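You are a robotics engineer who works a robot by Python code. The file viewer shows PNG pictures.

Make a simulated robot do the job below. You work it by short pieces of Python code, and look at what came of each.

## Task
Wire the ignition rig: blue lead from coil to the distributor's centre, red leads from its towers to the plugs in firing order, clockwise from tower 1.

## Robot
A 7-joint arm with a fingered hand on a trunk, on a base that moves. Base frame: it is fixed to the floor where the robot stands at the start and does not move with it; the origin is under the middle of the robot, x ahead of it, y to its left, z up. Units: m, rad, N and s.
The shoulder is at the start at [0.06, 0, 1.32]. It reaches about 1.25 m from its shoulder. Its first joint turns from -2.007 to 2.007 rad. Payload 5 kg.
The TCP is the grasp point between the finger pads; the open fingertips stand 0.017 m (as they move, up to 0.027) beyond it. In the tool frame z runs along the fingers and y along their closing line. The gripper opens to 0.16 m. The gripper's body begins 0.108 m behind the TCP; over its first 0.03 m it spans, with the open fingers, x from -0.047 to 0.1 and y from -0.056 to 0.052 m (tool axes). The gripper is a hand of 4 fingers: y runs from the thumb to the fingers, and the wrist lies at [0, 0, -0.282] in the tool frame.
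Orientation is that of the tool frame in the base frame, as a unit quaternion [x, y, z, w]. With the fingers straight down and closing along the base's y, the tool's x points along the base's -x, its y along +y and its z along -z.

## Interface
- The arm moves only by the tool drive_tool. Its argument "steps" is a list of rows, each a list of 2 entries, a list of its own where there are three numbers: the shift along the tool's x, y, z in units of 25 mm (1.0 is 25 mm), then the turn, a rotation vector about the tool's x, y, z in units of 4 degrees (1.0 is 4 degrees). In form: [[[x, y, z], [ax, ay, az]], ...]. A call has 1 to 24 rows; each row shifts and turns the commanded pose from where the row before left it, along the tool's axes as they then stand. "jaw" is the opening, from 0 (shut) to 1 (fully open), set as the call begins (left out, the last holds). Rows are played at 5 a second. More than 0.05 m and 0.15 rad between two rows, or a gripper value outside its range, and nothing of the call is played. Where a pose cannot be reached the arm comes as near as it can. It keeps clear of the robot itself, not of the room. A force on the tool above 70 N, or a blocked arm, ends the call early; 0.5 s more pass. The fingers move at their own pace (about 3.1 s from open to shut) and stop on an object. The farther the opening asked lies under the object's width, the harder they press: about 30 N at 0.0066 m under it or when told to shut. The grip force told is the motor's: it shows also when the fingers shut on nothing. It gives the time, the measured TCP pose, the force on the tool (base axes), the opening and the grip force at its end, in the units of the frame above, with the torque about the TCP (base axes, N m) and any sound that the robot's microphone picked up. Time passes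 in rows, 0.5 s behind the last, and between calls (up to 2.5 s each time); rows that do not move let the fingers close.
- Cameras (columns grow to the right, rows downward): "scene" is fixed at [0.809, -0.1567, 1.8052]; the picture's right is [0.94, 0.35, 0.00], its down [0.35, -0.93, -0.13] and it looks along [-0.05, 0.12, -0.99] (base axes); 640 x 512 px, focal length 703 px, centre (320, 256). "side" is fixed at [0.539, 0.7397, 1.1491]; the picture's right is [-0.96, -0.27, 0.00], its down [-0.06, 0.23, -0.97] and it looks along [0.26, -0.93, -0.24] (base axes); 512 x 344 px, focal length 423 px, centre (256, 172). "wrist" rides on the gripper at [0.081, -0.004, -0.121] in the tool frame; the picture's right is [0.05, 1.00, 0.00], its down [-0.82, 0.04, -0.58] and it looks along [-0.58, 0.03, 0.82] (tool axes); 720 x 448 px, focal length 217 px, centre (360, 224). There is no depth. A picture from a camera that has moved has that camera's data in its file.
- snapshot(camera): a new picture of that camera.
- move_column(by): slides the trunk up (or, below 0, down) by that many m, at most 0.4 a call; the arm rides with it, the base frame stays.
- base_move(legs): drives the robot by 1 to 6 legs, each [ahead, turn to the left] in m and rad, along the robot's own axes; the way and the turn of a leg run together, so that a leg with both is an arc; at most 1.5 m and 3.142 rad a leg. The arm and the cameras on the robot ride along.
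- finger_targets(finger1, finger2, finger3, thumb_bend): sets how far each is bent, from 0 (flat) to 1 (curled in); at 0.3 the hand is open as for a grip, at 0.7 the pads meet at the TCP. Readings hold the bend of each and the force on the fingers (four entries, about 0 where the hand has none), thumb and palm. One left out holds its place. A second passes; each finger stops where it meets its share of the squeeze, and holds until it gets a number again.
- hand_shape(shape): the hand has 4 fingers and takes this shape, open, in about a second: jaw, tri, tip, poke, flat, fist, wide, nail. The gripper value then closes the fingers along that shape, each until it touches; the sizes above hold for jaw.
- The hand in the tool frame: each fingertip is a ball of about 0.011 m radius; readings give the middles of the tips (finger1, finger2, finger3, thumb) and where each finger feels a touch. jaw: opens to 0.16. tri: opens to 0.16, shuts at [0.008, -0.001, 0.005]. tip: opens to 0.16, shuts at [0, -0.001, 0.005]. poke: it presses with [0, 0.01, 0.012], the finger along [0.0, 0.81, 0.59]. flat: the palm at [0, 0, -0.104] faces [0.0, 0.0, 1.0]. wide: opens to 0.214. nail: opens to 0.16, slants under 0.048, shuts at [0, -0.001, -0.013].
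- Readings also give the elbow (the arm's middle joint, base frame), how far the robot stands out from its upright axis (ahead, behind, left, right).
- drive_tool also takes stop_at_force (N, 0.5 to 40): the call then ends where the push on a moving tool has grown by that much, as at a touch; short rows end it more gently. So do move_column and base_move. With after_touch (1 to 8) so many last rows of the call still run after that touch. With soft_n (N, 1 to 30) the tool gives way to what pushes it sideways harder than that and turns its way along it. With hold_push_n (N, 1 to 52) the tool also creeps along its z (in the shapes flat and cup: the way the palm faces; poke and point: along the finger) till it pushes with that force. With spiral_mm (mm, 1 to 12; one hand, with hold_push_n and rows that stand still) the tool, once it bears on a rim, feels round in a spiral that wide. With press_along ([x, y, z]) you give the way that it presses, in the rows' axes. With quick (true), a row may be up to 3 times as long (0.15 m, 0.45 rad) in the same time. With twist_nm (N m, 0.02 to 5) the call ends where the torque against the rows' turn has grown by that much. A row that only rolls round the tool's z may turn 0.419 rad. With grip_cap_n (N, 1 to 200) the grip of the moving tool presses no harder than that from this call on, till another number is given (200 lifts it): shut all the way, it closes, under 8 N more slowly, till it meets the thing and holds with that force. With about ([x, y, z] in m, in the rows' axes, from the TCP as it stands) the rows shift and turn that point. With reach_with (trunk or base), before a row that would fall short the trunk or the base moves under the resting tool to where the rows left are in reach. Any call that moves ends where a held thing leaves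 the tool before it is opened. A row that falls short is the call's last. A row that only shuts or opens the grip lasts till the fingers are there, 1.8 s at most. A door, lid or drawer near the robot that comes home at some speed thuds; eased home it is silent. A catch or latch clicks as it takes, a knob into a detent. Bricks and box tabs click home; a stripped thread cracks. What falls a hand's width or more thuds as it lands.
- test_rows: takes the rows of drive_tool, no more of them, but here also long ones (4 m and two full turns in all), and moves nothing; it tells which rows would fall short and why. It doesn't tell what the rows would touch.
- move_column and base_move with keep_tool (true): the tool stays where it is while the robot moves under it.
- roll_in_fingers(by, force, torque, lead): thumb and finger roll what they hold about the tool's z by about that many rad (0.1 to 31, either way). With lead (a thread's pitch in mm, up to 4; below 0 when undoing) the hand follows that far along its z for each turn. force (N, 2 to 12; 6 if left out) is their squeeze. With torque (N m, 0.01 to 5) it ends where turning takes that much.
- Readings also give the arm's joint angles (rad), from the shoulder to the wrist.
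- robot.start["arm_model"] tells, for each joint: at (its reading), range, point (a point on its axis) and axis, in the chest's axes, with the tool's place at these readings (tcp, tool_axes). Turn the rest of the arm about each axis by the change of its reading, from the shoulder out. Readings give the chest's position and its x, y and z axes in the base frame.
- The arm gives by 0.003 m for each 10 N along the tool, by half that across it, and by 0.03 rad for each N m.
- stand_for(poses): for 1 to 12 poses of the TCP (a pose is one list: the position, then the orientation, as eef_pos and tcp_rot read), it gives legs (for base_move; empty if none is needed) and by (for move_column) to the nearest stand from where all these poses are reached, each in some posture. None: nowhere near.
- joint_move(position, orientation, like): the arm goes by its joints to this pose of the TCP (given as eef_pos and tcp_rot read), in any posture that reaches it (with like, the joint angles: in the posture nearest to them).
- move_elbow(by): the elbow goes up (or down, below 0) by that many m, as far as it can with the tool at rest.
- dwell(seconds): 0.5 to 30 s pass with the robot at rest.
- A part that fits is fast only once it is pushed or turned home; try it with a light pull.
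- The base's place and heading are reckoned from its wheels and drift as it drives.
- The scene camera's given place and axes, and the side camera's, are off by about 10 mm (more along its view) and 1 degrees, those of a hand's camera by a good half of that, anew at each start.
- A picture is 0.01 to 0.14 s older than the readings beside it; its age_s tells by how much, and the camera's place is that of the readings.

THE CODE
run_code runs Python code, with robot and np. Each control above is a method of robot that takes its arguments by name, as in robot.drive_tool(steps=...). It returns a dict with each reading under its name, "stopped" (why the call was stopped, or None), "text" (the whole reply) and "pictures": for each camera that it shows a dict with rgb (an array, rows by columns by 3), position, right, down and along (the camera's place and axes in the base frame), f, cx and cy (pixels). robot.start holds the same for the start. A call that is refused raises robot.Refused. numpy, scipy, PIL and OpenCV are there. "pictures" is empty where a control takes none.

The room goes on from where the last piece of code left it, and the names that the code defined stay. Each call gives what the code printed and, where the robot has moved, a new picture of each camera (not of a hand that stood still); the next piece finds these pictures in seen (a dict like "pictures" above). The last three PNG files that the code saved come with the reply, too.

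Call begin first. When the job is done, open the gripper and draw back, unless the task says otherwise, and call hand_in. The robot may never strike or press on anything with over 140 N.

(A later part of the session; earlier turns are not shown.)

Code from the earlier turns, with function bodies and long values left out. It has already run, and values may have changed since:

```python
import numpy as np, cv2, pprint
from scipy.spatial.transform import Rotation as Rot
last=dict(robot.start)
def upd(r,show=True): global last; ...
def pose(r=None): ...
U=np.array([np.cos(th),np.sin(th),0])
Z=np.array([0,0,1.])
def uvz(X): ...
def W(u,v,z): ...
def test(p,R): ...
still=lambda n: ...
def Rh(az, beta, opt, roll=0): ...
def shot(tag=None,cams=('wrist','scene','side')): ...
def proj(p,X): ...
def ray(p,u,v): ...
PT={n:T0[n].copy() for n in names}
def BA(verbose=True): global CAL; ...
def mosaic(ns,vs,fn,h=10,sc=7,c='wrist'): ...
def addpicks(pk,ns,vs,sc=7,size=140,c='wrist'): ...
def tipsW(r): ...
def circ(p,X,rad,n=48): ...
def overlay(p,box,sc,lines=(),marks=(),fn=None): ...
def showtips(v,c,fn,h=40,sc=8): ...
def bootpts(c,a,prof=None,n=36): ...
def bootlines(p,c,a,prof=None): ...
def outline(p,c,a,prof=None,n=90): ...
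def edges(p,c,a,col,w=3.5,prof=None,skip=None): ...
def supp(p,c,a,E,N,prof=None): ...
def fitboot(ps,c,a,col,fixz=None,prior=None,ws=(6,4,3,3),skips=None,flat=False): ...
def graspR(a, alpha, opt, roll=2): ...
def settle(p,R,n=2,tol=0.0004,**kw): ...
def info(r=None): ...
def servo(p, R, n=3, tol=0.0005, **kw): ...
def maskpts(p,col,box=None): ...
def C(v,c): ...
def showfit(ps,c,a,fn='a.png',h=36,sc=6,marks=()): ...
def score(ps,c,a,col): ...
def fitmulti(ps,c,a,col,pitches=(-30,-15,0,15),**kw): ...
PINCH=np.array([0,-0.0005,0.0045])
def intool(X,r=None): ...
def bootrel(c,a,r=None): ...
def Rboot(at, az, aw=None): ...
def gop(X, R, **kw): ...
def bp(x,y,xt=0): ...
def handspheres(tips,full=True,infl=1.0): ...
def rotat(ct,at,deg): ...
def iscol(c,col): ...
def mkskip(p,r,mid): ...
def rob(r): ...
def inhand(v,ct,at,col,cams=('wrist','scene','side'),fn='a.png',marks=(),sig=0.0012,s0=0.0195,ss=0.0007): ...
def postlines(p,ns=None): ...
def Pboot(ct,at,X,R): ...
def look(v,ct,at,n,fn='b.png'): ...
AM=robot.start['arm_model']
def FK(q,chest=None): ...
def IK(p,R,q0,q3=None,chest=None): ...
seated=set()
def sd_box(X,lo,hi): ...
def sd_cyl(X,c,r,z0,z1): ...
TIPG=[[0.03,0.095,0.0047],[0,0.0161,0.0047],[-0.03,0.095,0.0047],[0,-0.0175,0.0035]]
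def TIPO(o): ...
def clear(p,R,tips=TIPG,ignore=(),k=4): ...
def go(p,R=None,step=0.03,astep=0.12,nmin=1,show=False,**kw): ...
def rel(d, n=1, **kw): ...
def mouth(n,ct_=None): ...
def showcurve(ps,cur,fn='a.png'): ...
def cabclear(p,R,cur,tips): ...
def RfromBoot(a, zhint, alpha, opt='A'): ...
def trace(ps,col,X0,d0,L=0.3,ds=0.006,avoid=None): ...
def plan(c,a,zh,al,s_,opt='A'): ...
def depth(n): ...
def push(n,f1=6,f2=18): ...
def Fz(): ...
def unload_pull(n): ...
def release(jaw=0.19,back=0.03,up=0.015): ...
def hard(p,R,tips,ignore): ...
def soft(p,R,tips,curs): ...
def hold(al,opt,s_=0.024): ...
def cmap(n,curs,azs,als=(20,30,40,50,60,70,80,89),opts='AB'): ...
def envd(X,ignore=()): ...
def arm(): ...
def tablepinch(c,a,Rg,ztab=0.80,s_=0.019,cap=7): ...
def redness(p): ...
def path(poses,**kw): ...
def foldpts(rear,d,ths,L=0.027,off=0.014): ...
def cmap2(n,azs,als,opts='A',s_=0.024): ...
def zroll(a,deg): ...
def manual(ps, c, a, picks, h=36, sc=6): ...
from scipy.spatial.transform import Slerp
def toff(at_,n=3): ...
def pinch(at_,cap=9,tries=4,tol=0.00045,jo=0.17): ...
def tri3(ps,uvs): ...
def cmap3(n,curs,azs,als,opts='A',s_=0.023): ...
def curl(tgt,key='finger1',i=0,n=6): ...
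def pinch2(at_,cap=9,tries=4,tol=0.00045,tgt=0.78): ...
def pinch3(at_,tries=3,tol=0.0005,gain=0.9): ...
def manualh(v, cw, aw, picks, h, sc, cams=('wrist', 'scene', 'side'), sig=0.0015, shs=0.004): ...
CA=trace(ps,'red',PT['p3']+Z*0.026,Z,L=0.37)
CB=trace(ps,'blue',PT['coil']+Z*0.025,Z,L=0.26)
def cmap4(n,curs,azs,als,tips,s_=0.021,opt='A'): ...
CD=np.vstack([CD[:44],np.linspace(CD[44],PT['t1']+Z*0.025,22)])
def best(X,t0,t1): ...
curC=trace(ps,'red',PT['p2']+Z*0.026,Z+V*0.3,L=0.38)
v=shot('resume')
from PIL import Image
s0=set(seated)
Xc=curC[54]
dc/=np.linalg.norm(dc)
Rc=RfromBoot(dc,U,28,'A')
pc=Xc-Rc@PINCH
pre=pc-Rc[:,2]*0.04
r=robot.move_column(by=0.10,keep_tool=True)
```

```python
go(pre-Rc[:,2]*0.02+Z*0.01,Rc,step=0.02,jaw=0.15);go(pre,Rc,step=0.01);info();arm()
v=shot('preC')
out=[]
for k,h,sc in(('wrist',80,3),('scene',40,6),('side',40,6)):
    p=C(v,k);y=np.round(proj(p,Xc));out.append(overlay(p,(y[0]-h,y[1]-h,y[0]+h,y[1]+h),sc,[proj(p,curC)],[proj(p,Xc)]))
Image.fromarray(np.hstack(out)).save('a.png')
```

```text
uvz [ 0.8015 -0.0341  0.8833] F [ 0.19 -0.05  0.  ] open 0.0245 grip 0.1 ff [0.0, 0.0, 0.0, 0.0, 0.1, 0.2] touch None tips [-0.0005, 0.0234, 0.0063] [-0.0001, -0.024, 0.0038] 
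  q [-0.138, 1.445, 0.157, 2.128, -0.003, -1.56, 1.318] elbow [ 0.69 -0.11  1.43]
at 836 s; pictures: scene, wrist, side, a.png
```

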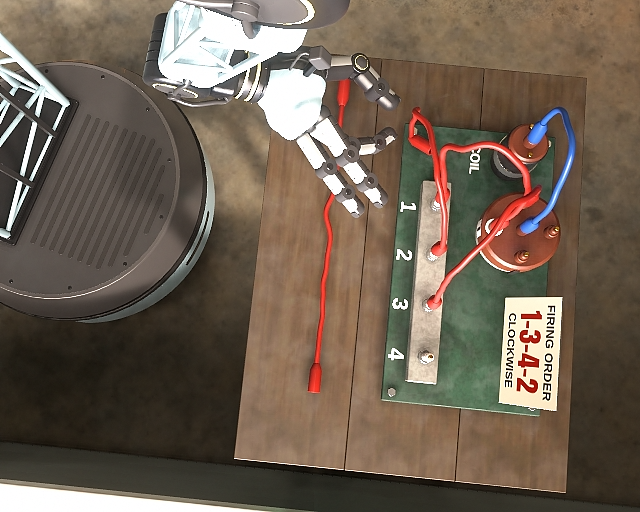

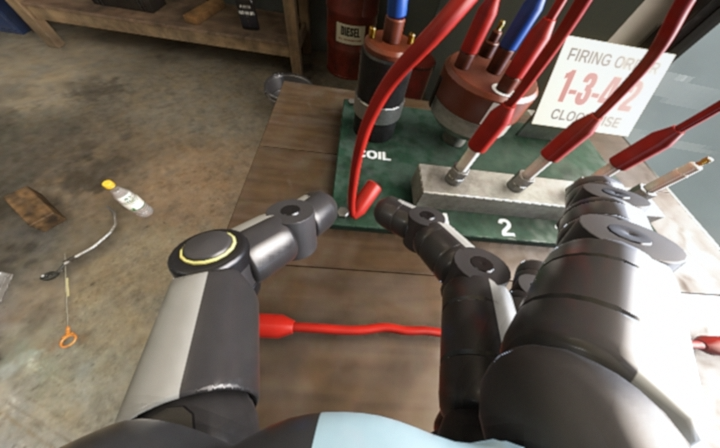

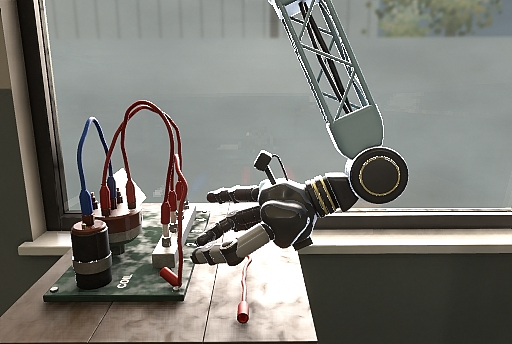

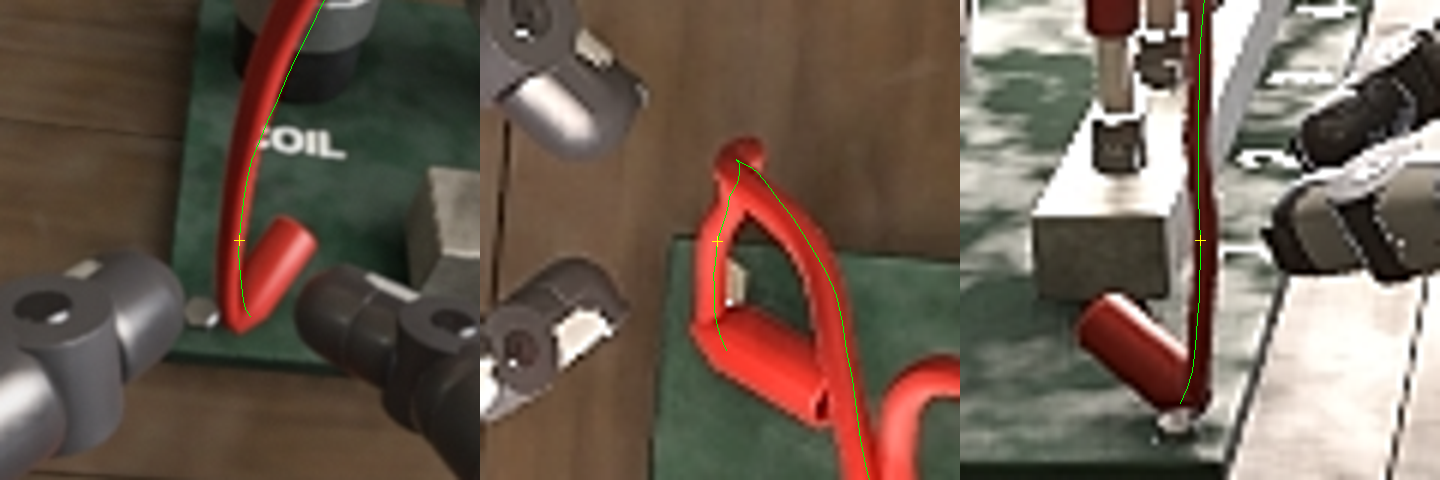

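```python
Xc2=Xc+W(-0.0005,0.0007,0);pc=Xc2-Rc@PINCH
go(pc,Rc,step=0.008,stop_at_force=5);servo(pc,Rc,n=2);info()
upd(robot.drive_tool(steps=still(5),jaw=0.0,grip_cap_n=6),False);info()
v=shot('pinC')
out=[]
for k,h,sc in(('wrist',60,4),('scene',40,6),('side',40,6)):
    p=C(v,k);y=np.round(proj(p,Xc));out.append(overlay(p,(y[0]-h,y[1]-h,y[0]+h,y[1]+h),sc,[],[proj(p,Xc)]))
Image.fromarray(np.hstack(out)).save('a.png')
```

```text
uvz [ 0.836 -0.038  0.866] F [ 1.1  -0.51 -0.6 ] open 0.0245 grip 0.0 ff [0.0, 0.0, 0.0, 0.0, 0.1, 0.2] touch None tips [-0.0005, 0.0234, 0.0063] [-0.0001, -0.024, 0.0038] 
  uvz [ 0.8358 -0.0379  0.8663] F [ 0.11 -0.03  0.38] open 0.0001 grip 6.1 ff [0.0, 0.1, 0.0, 0.0, 0.0, 0.0] touch None tips [-0.0006, 0.011, 0.0076] [0.0, -0.0161, 0.0049]
at 842 s; pictures: scene, wrist, side, a.png
```

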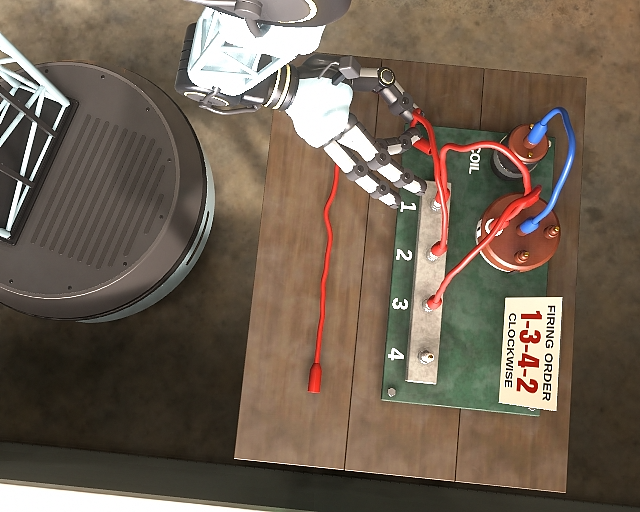

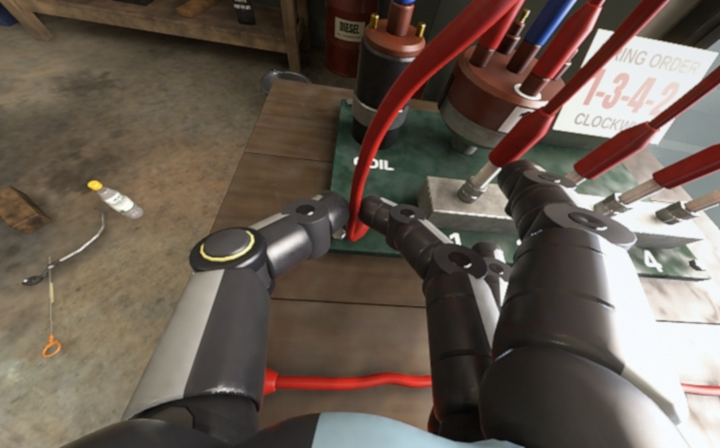

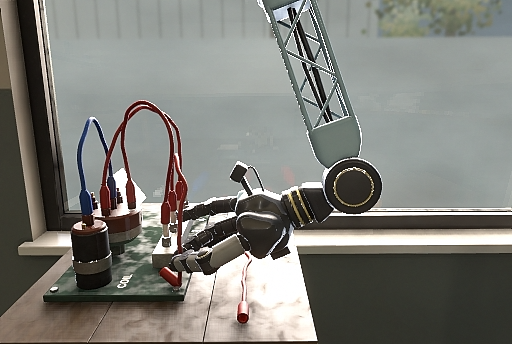

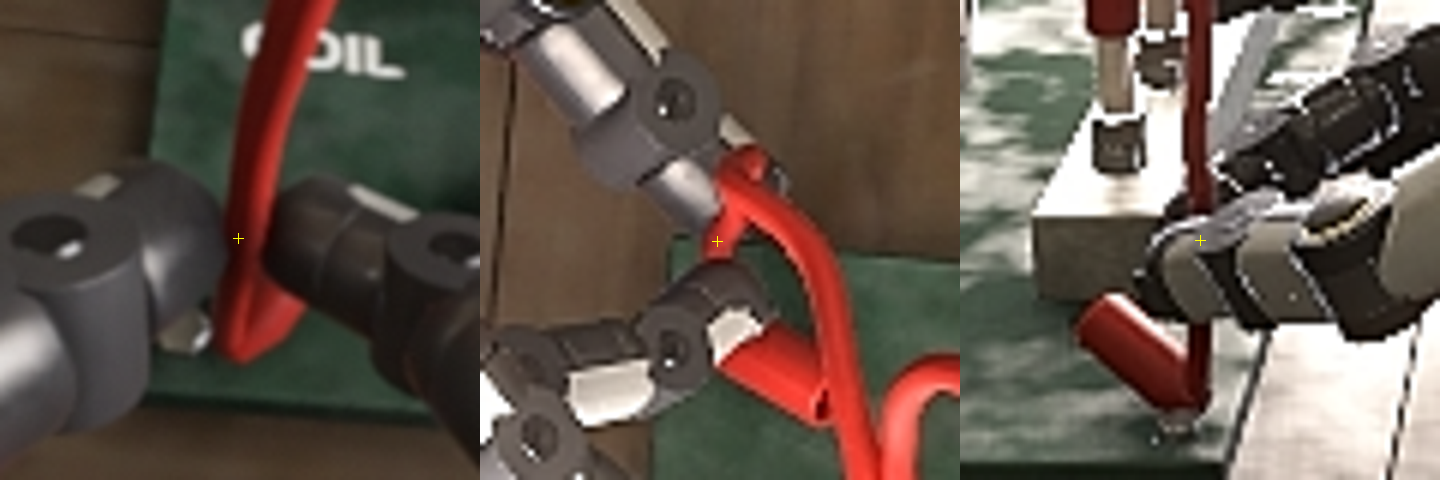

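```python
p0,R0=pose()
go(p0+W(-0.005,0,0.03),R0,step=0.008,stop_at_force=4);go(p0+W(-0.04,0,0.06),R0,step=0.01,stop_at_force=4);info()
```

```text
uvz [ 0.798  -0.0377  0.9245] F [-0.1   0.75  0.3 ] open 0.0001 grip 5.9 ff [0.0, 0.0, 0.0, 0.0, 0.0, 0.0] touch None tips [-0.0006, 0.011, 0.0076] [0.0, -0.0161, 0.0049]
at 846 s; pictures: scene, wrist, side
```

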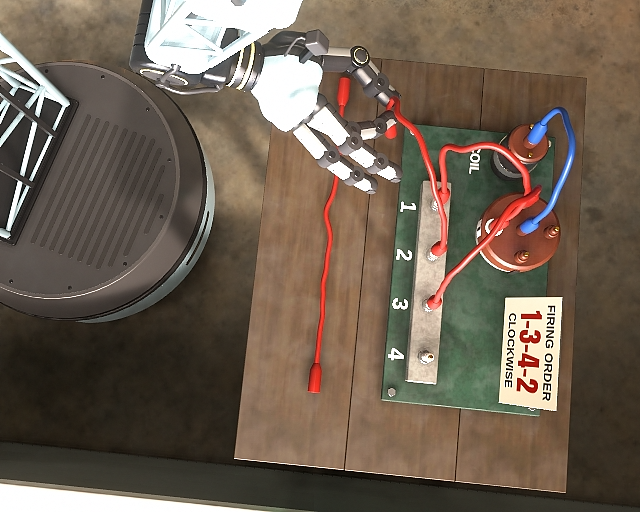

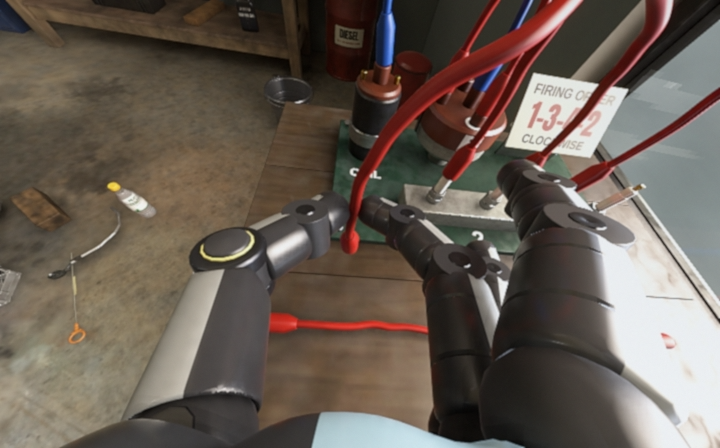

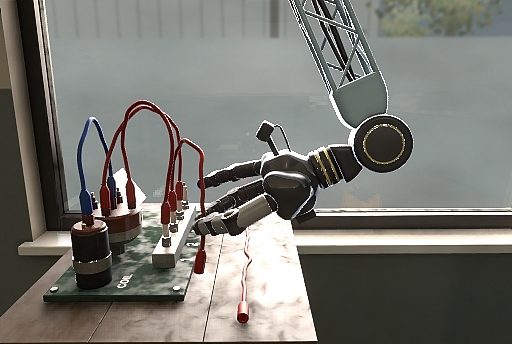

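```python
Rw=Rh(178,40,'up');Rm=Slerp([0,1],Rot.from_matrix([Rc,Rw]))(0.5).as_matrix()
print(test(W(0.605,-0.21,0.84),Rw))
path([(W(0.74,-0.09,0.935),Rc),(W(0.67,-0.16,0.925),Rm),(W(0.62,-0.205,0.895),Rw)],step=0.012,stop_at_force=3);info();arm()
```

```text
every row is in reach
fingertips at the last pose, as now bent (base frame): [[0.685, -0.129, 0.857], [0.645, -0.052, 0.835], [0.64, -0.14, 0.818], [0.638, -0.026, 0.837]]
  uvz [ 0.6178 -0.2029  0.8962] F [-0.41  0.01 -0.7 ] open 0.0001 grip 6.1 ff [0.0, 0.0, 0.0, 0.0, 0.0, 0.0] touch None tips [-0.0006, 0.011, 0.0076] [0.0, -0.0161, 0.0049] 
  q [0.072, 1.283, -0.152, 2.426, -0.354, -1.279, 1.504] elbow [ 0.65 -0.22  1.52]
at 860 s; pictures: scene, wrist, side
```

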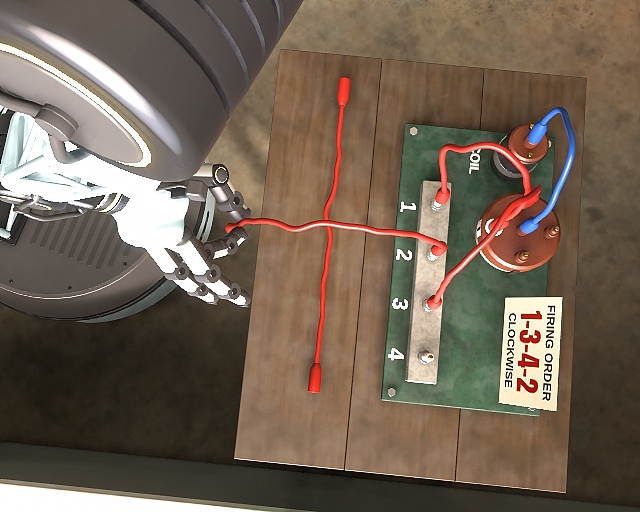

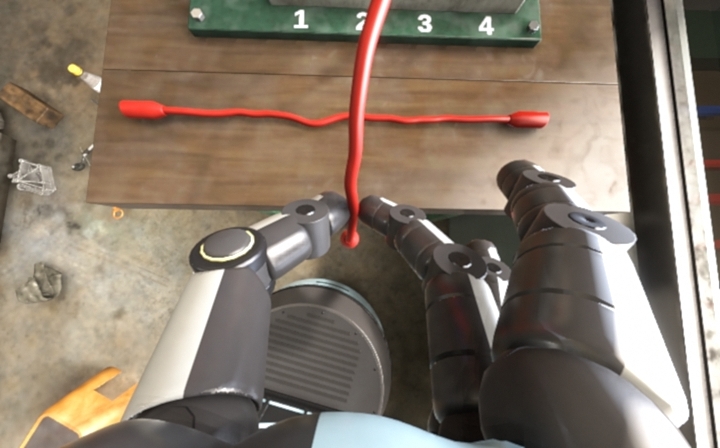

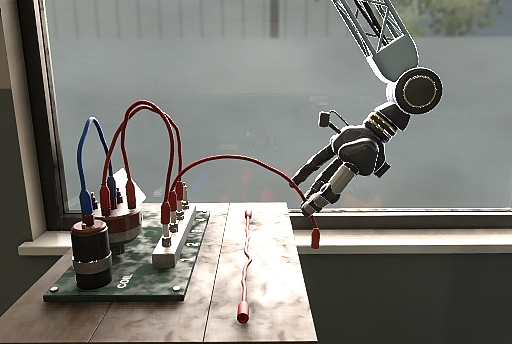

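```python
path([(W(0.610,-0.21,0.86),Rw),(W(0.610,-0.21,0.835),Rw),(W(0.612,-0.21,0.818),Rw)],step=0.008,stop_at_force=2.5);info();arm()
```

```text
uvz [ 0.6138 -0.212   0.8191] F [0.21 0.77 0.4 ] open 0.0001 grip 6.3 ff [0.0, 0.1, 0.1, 0.0, 0.1, 0.1] touch None tips [-0.0006, 0.011, 0.0076] [0.0, -0.0161, 0.0049] 
  q [0.087, 1.442, -0.145, 2.292, -0.337, -1.297, 1.491] elbow [ 0.66 -0.24  1.44]
at 866 s; pictures: scene, wrist, side
```

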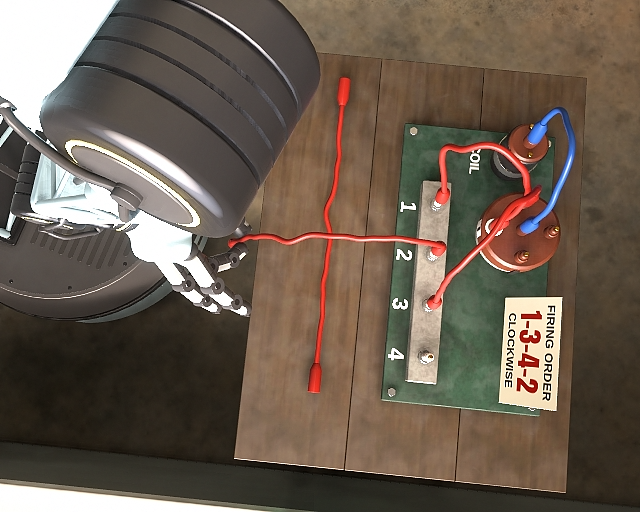

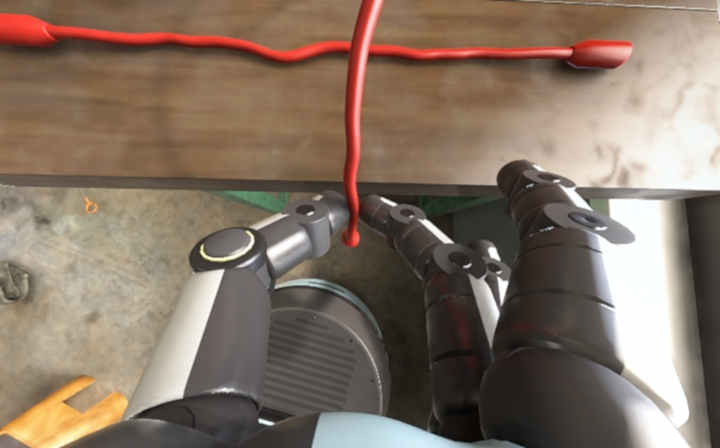

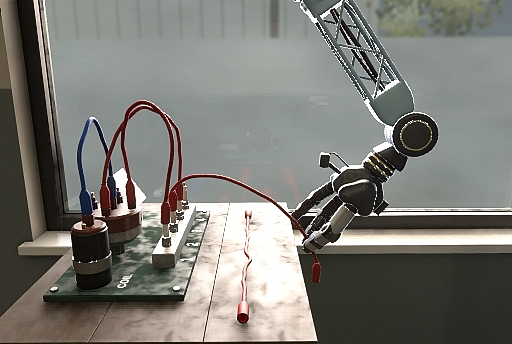

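```python
upd(robot.drive_tool(steps=still(5),jaw=0.22),False);info()
p0,R0=pose();go(p0-R0[:,2]*0.035+W(-0.02,0,0),R0,step=0.008,stop_at_force=4);info()
upd(robot.dwell(seconds=2),False)
vA=shot('Cdangle')
```

```text
uvz [ 0.6138 -0.2119  0.8188] F [ 0.08 -0.03 -0.11] open 0.0359 grip 0.0 ff [0.1, 0.0, 0.1, 0.0, 0.1, 0.0] touch None tips [-0.0001, 0.0279, 0.0061] [-0.0005, -0.0305, 0.0037] 
  uvz [ 0.5719 -0.2114  0.8446] F [ 0.75  0.1  -1.  ] open 0.0359 grip 0.1 ff [0.0, 0.1, 0.0, 0.0, 0.0, 0.0] touch None tips [-0.0001, 0.0279, 0.0061] [-0.0005, -0.0305, 0.0037]
at 876 s; pictures: scene, wrist, side
```

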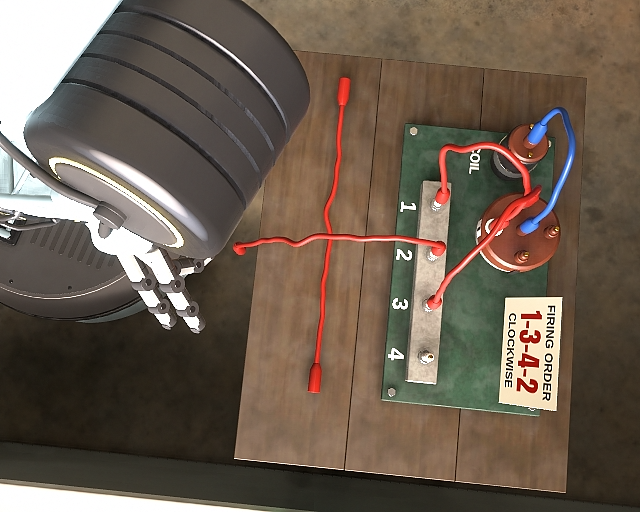

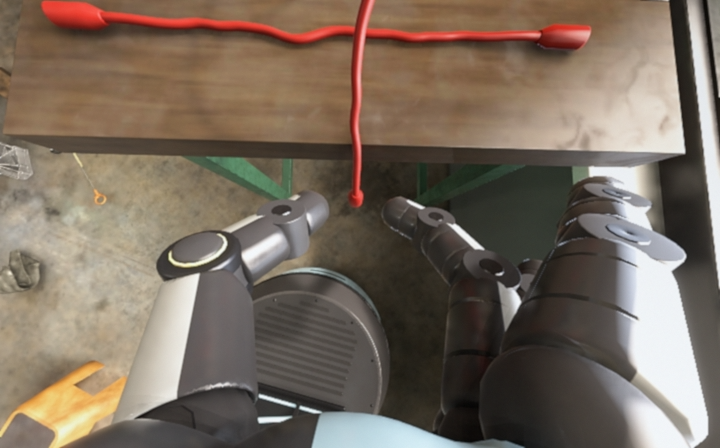

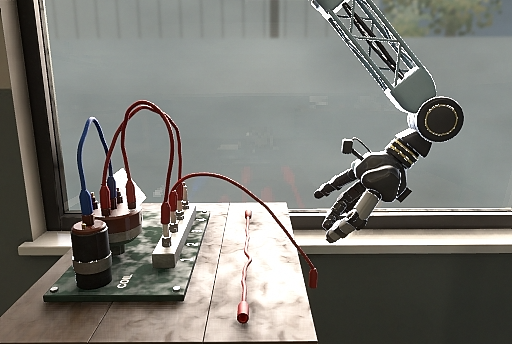

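```python
ps=[C(vA,k) for k in ('wrist','scene','side')]
X=tri3(ps,[(356,199),(239,249),(313,279)]);print(X)
```

```text
  tri res mm [ 0.6 -0.4  0.3 -0.4  0.6  0.1]
[ 0.6416 -0.0475  0.7323]
at 876 s; pictures: none, as the robot has not moved
```

```python
print(uvz(X))
c=X-Z*0.019;a=-Z.copy()
c,a,Es,res=fitboot(ps,c,a,'red');print(uvz(c),uvz(a),res)
showfit(ps,c,a,h=24,sc=10)
for al in (30,35,40,45,50,55):
  for az in (163,170,180):
    ctg,atg=hold(al,'A',0.023);Rg=Rboot(atg,az,a);pg=Pboot(ctg,atg,c,Rg);print(al,az,clear(pg,Rg,TIPO(0.028),k=2),'|',clear(pg,Rg,TIPG,k=2))
```

```text
[ 0.6064 -0.2151  0.7323]
[ 0.6067 -0.2146  0.7163] [-0.0125  0.0262 -0.9996] [0.3, 0.24, 0.2]
30 163 table 23 board 220 | table 25 board 223
30 170 table 26 board 223 | table 27 board 225
30 180 table 28 board 224 | table 11 board 209
35 163 table 23 board 220 | table 25 board 223
35 170 table 26 board 223 | table 25 board 223
35 180 table 25 board 221 | table 8 board 207
40 163 table 23 board 220 | table 25 board 222
40 170 table 25 board 223 | table 23 board 222
40 180 table 21 board 218 | table 6 board 205
45 163 table 22 board 220 | table 24 board 222
45 170 table 25 board 223 | table 21 board 220
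45 180 table 18 board 215 | table 5 board 204
50 163 table 21 board 220 | table 23 board 222
50 170 table 25 board 223 | table 20 board 219
50 180 table 15 board 212 | table 3 board 202
55 163 table 20 board 219 | table 22 board 221
55 170 table 24 board 222 | table 19 board 218
55 180 table 12 board 210 | table 3 board 201
at 876 s; pictures: a.png
```

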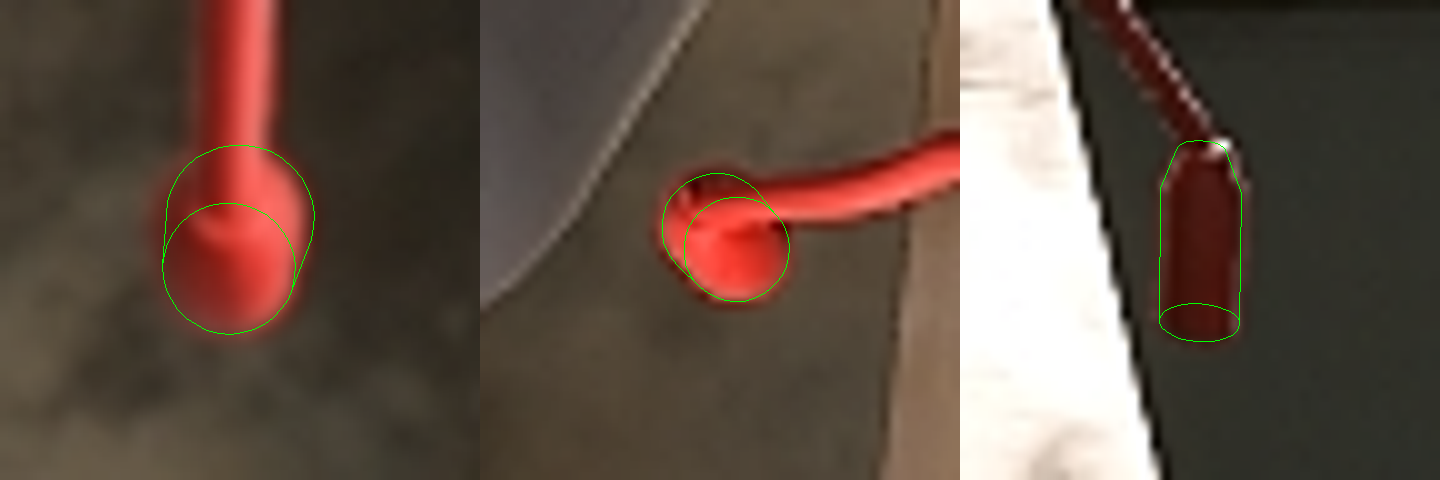

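```python
for j in robot.start['arm_model']['joints'] if 'joints' in robot.start['arm_model'] else robot.start['arm_model']: print(j)
q0=np.array(last['joint angles'])
for al in (45,55,60):
  for az in (270,280,290):
    ctg,atg=hold(al,'A',0.023);R1=Rboot(atg,az);p1=Pboot(ctg,atg,PT['tS']-Z*0.015,R1)
    print(al,az,test(p1,R1).split('\n')[0][:250])
```

```text
at
range
point
axis
slides
tcp
tool_axes
45 270 every row is in reach
45 280 every row is in reach
45 290 would fall short: row 4 (row 4: the arm is stretched; short by 0.009 m and 0.035 rad; the last pose is in reach with the trunk moved by -0.05 m; with reach_with the robot looks for a place from which the rows are in reach)
55 270 every row is in reach
55 280 every row is in reach
55 290 every row is in reach
60 270 every row is in reach
60 280 every row is in reach
60 290 every row is in reach
at 876 s; pictures: scene, wrist, side
```

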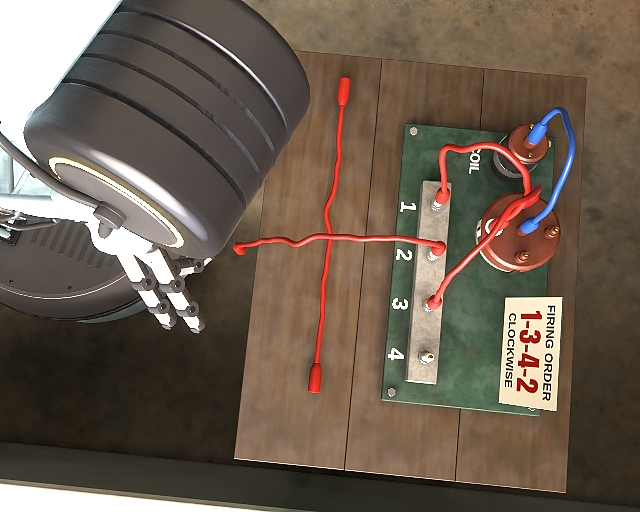

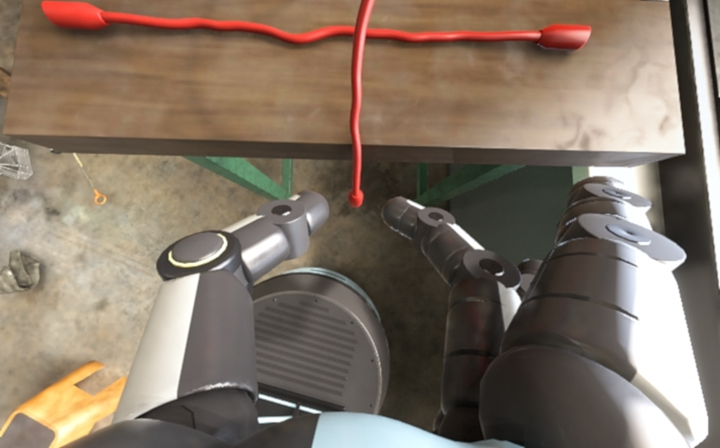

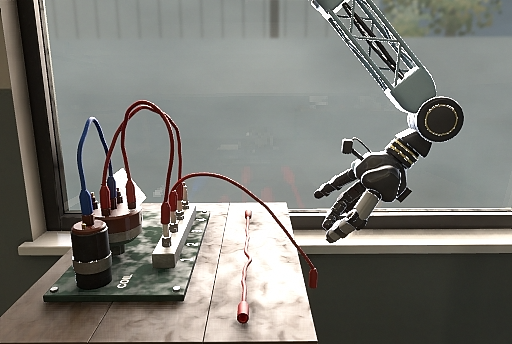

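```python
ctg,atg=hold(50,'A',0.023);ctg=ctg+[0,0.0018,0];a=-Z.copy()
Rg=Rboot(atg,168);pg=Pboot(ctg,atg,c,Rg);fw=np.cross(atg,[0,1,0]);fw/=np.linalg.norm(fw);fw*=np.sign(fw[2]);fwW=Rg@fw;print(uvz(fwW))
pre=pg-fwW*0.03
print(test(pre,Rg))
go(W(0.555,-0.207,0.80),Rg,step=0.015,jaw=0.2);go(pre,Rg,step=0.012,stop_at_force=4);servo(pre,Rg,n=1);info();arm()
vB=shot('Cdangle2');ps=[C(vB,'wrist'),C(vA,'wrist'),C(vA,'scene'),C(vA,'side')]
showfit([C(vB,k) for k in ('wrist','scene','side')],c,a,h=24,sc=10)
```

```text
[ 0.9781 -0.2079  0.    ]
every row is in reach
fingertips at the last pose, as now bent (base frame): [[0.628, -0.172, 0.773], [0.614, -0.076, 0.738], [0.582, -0.175, 0.734], [0.609, -0.018, 0.739]]
  uvz [ 0.5738 -0.2053  0.7416] F [ 0.57 -0.57  0.  ] open 0.031 grip 0.0 ff [0.1, 0.0, 0.1, 0.1, 0.1, 0.0] touch None tips [0.0004, 0.0259, 0.0069] [-0.0002, -0.0293, 0.0043] 
  q [0.147, 1.641, -0.052, 2.197, -0.171, -1.393, 1.482] elbow [ 0.64 -0.26  1.34]
at 881 s; pictures: scene, wrist, side, a.png
```

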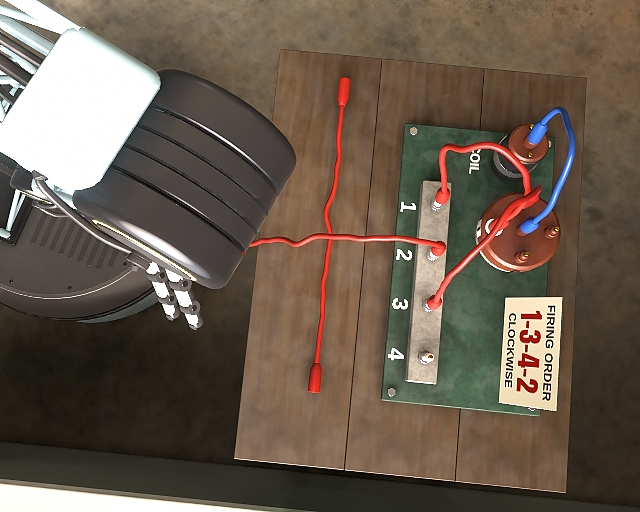

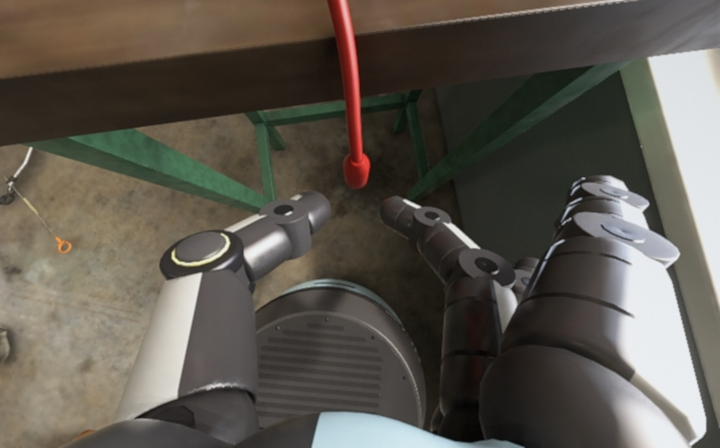

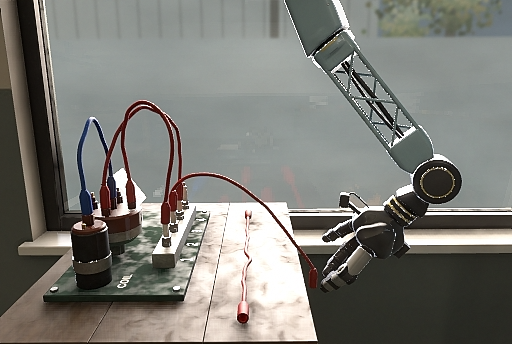

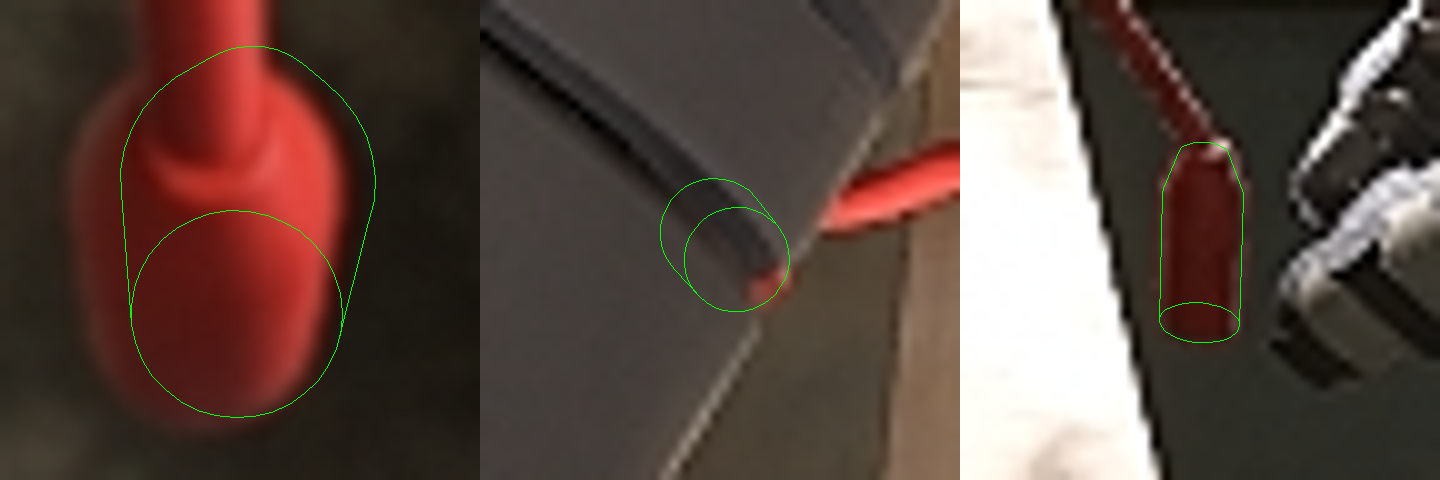

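```python
ps=[C(vB,'wrist'),C(vB,'side')]
c2,a2,Es,res=fitboot(ps,c+W(-0.0005,0.0025,0),-Z,'red',prior=lambda cc,aa:(aa+Z)/0.01);print(uvz(c2),uvz(a2),res)
showfit([C(vB,k) for k in ('wrist','side')],c2,a2,h=24,sc=10)
pg=Pboot(ctg,atg,c2,Rg)
go(pg,Rg,step=0.008,stop_at_force=4);servo(pg,Rg,n=2);info()
ok=pinch(atg,cap=9,jo=0.19);print(ok);info()
```

```text
[ 0.6061 -0.2115  0.718 ] [-0.0224  0.024  -0.9995] [0.34, 0.42]
  uvz [ 0.6045 -0.2085  0.7453] F [ 0.51 -0.04 -0.8 ] open 0.031 grip 0.2 ff [0.1, 0.1, 0.0, 0.0, 0.0, 0.0] touch None tips [0.0004, 0.0259, 0.0069] [-0.0002, -0.0293, 0.0043] 
  touch mid [-0.6 -1.4  4.6] outward -0.44 / -0.78  along 0.33 / -0.30 mm N 8.2 open 0.0123 t 887.4
  touch mid [0.3 0.6 4.9] outward 0.42 / 0.14  along 0.01 / 0.06 mm N 7.5 open 0.0134 t 893.5
True
  uvz [ 0.6042 -0.2102  0.7448] F [ 0.41  0.17 -0.03] open 0.0134 grip 8.3 ff [0.1, 7.5, 0.0, 0.0, 7.5, 0.1] touch [None, [0.0002, 0.0091, 0.0045], None, [0.0011, -0.0085, 0.0051]] tips [0.0004, 0.0163, 0.0061] [0.0001, -0.0182, 0.0034]
at 893 s; pictures: scene, wrist, side, a.png
```

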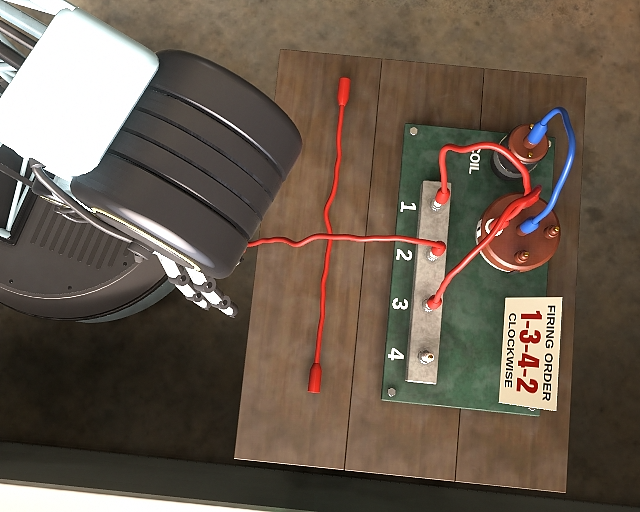

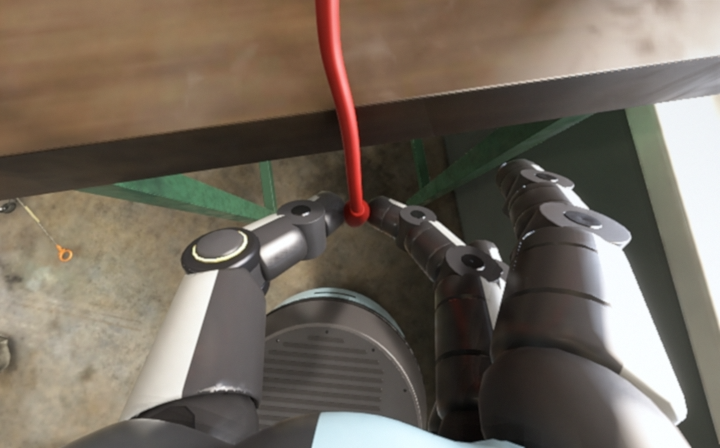

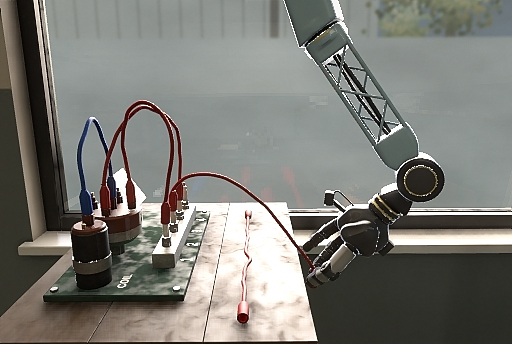

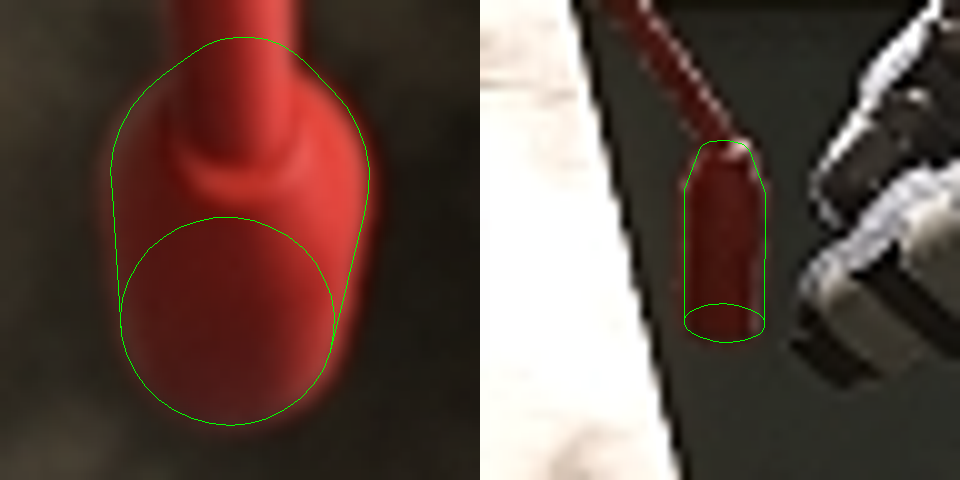

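```python
upd(robot.drive_tool(steps=still(3),jaw=0.0,grip_cap_n=18),False);toff(atg,n=2)
p0,R0=pose()
path([(p0+W(-0.012,0,0.04),Rg),(p0+W(-0.012,0,0.11),Rg),(W(0.64,-0.22,0.93),Rg),(W(0.70,-0.23,1.0),Rg)],step=0.02);info();toff(atg,n=1)
v=shot('Cheld');ct,at=inhand(v,ctg,atg,'red',s0=0.023,ss=0.001,sig=0.002)
```

```text
touch mid [0.2 0.3 4.9] outward 0.33 / 0.54  along 0.12 / 0.07 mm N 15.8 open 0.0128 t 895.2
  uvz [ 0.7004 -0.2288  0.9993] F [-0.25  0.59 -0.2 ] open 0.0128 grip 18.1 ff [0.0, 15.9, 0.1, 0.1, 15.8, 0.0] touch [None, [0.0004, 0.0087, 0.0055], None, [0.0006, -0.009, 0.0036]] tips [-0.0001, 0.0163, 0.0063] [-0.0003, -0.0171, 0.0027] 
  touch mid [0.  0.5 3.9] outward -0.45 / -0.23  along -0.54 / -0.59 mm N 15.8 open 0.0128 t 899.6
  n [41, 28, 14] [0.28, 0.29, 0.06] world [ 0.7042 -0.2326  0.9727] [ 0.0011  0.0044 -1.    ] fixed-cam shift [0.0009 0.0011 0.0005]
  boot in tool [-0.0135  0.0025  0.0233] [-0.641  -0.005   0.7676] s=23.1 mm off y 3.1, outward 1.7 mm alpha 50.1
at 900 s; pictures: scene, wrist, side, a.png
```

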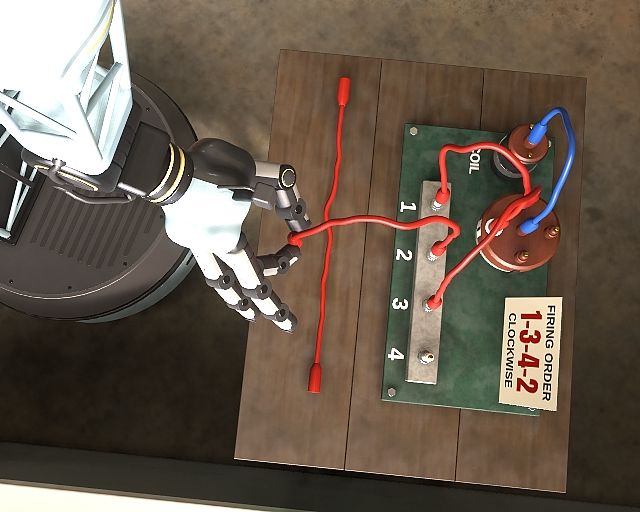

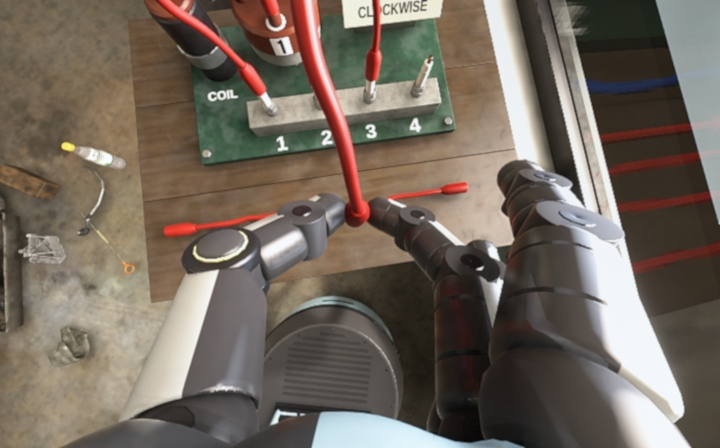

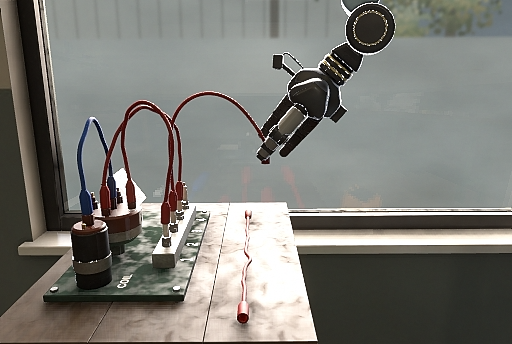

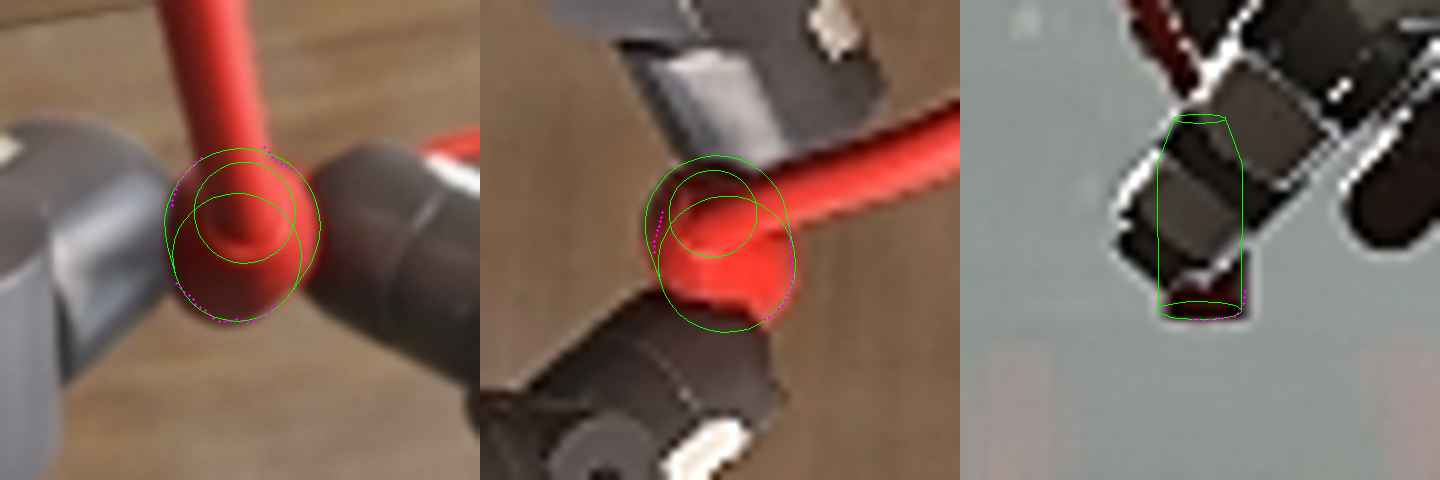

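```python
r=robot.move_column(by=-0.12,keep_tool=True);upd(r,False);print(last['chest position']);arm()
def BP(u,v_,z,az): R_=Rboot(at,az);return (Pboot(ct,at,W(u,v_,z),R_),R_)
wp=[BP(0.76,-0.27,1.06,190),BP(0.83,-0.31,1.12,225)]
for p_,R_ in wp+[BP(0.92,-0.31,1.13,258),BP(0.985,-0.28,1.08,275),BP(0.991,-0.211,0.913,278)]:
    q_,e_,J=IK(p_,R_,np.array(last['joint angles']));print(q_.round(2),round(e_,4),'elbow',uvz(J[3]).round(2),'wrist',uvz(J[5]).round(2),soft(p_,R_,TIPG,[CA,CB,CD]))
path(wp,step=0.02,astep=0.08);info();arm();toff(at,n=1)
```

```text
[0.1413, 0.0, 1.2941]
  q [0.098, 0.614, -0.038, 2.543, -0.215, -0.714, 1.599] elbow [ 0.49 -0.17  1.67]
[ 0.31  0.46  0.01  2.34 -1.17 -0.49  2.06] 0.0 elbow [ 0.41 -0.2   1.72] wrist [ 0.58 -0.3   1.3 ] (np.float64(0.12710963410593165), False)
[-0.07  0.65 -0.6   1.88 -1.88 -1.13  2.39] 0.0 elbow [ 0.51 -0.14  1.67] wrist [ 0.7  -0.44  1.36] (np.float64(0.1110274440230461), False)
[-0.1   0.98 -0.73  1.3  -1.99 -1.62  2.27] 0.0 elbow [ 0.61 -0.15  1.55] wrist [ 0.88 -0.49  1.37] (np.float64(0.08618926334526959), False)
[-0.11  1.24 -0.84  0.89 -1.89 -1.83  2.23] 0.0 elbow [ 0.66 -0.16  1.43] wrist [ 1.   -0.46  1.32] (np.float64(0.05370777648313936), False)
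[-0.18  1.41 -0.79  0.92 -1.82 -1.67  2.14] 0.0 elbow [ 0.69 -0.12  1.34] wrist [ 1.01 -0.39  1.16] (np.float64(0.030678611780358137), False)
  uvz [ 0.8257 -0.311   1.1457] F [0.22 0.04 0.5 ] open 0.0127 grip 17.8 ff [0.0, 15.8, 0.1, 0.0, 15.6, 0.0] touch [None, [0.0001, 0.0094, 0.0063], None, [0.0002, -0.0077, 0.0038]] tips [-0.0001, 0.0163, 0.0063] [-0.0003, -0.0171, 0.0027] 
  q [0.508, 0.583, 0.159, 1.869, -2.26, -0.81, 2.611] elbow [ 0.42 -0.27  1.69]
  touch mid [0.6 0.3 4.5] outward 0.40 / 0.61  along -0.46 / -0.52 mm N 15.9 open 0.0127 t 906.6
at 907 s; pictures: scene, wrist, side
```

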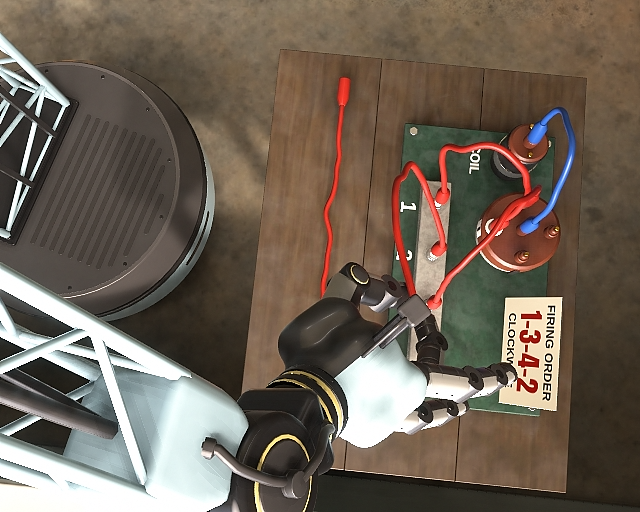

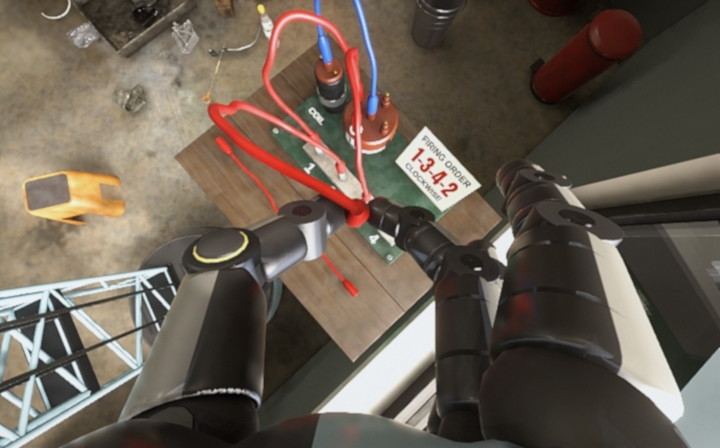

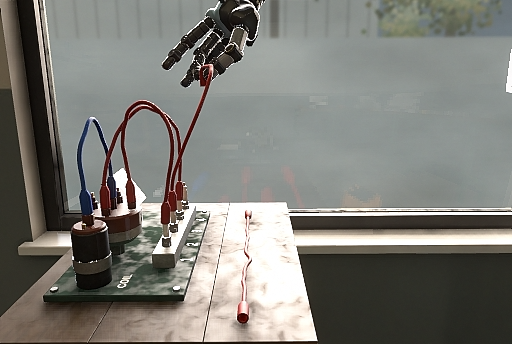

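```python
print(AM['range'])
wp=[BP(0.92,-0.31,1.13,255),BP(0.985,-0.285,1.10,272)]
print(test(*wp[0]));print(test(*wp[1]))
path(wp[:1],step=0.02,astep=0.08);info();arm()
path(wp[1:],step=0.02,astep=0.08);info();arm();toff(at,n=1)
```

```text
[[-1.95477, 1.95477], [-0.31416, 2.70526], [-2.56563, 2.56563], [0.03491, 2.56563], [-2.86234, 2.86234], [-2.00713, 2.00713], [-3.00197, 3.00197]]
every row is in reach
fingertips at the last pose, as now bent (base frame): [[1.061, -0.035, 1.174], [0.982, -0.058, 1.154], [1.062, -0.081, 1.136], [0.949, -0.06, 1.156]]
every row is in reach
fingertips at the last pose, as now bent (base frame): [[1.107, 0.033, 1.145], [1.038, -0.013, 1.124], [1.121, -0.011, 1.106], [1.007, -0.025, 1.126]]
  uvz [ 0.9139 -0.3152  1.1557] F [ 0.45 -1.78 -0.7 ] open 0.0126 grip 17.8 ff [0.0, 16.0, 0.0, 0.1, 15.9, 0.0] touch [None, [-0.0002, 0.0087, 0.005], None, [0.0001, -0.008, 0.0039]] tips [-0.0001, 0.0163, 0.0063] [-0.0003, -0.0171, 0.0027] 
  q [0.335, 0.838, 0.045, 1.332, -2.484, -1.285, 2.534] elbow [ 0.53 -0.28  1.6 ]
  uvz [ 0.9826 -0.2904  1.1301] F [-0.58  0.16 -0.1 ] open 0.0126 grip 17.7 ff [0.1, 16.0, 0.1, 0.0, 15.9, 0.1] touch [None, [-0.0004, 0.0096, 0.005], None, [0.0002, -0.0076, 0.0032]] tips [-0.0001, 0.0163, 0.0063] [-0.0003, -0.0171, 0.0027] 
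  q [0.185, 1.084, -0.07, 0.902, -2.492, -1.567, 2.459] elbow [ 0.61 -0.26  1.49]
  touch mid [0.2 0.7 4.4] outward -0.01 / 0.20  along -0.25 / -0.31 mm N 16.0 open 0.0126 t 910.8
at 911 s; pictures: scene, wrist, side
```

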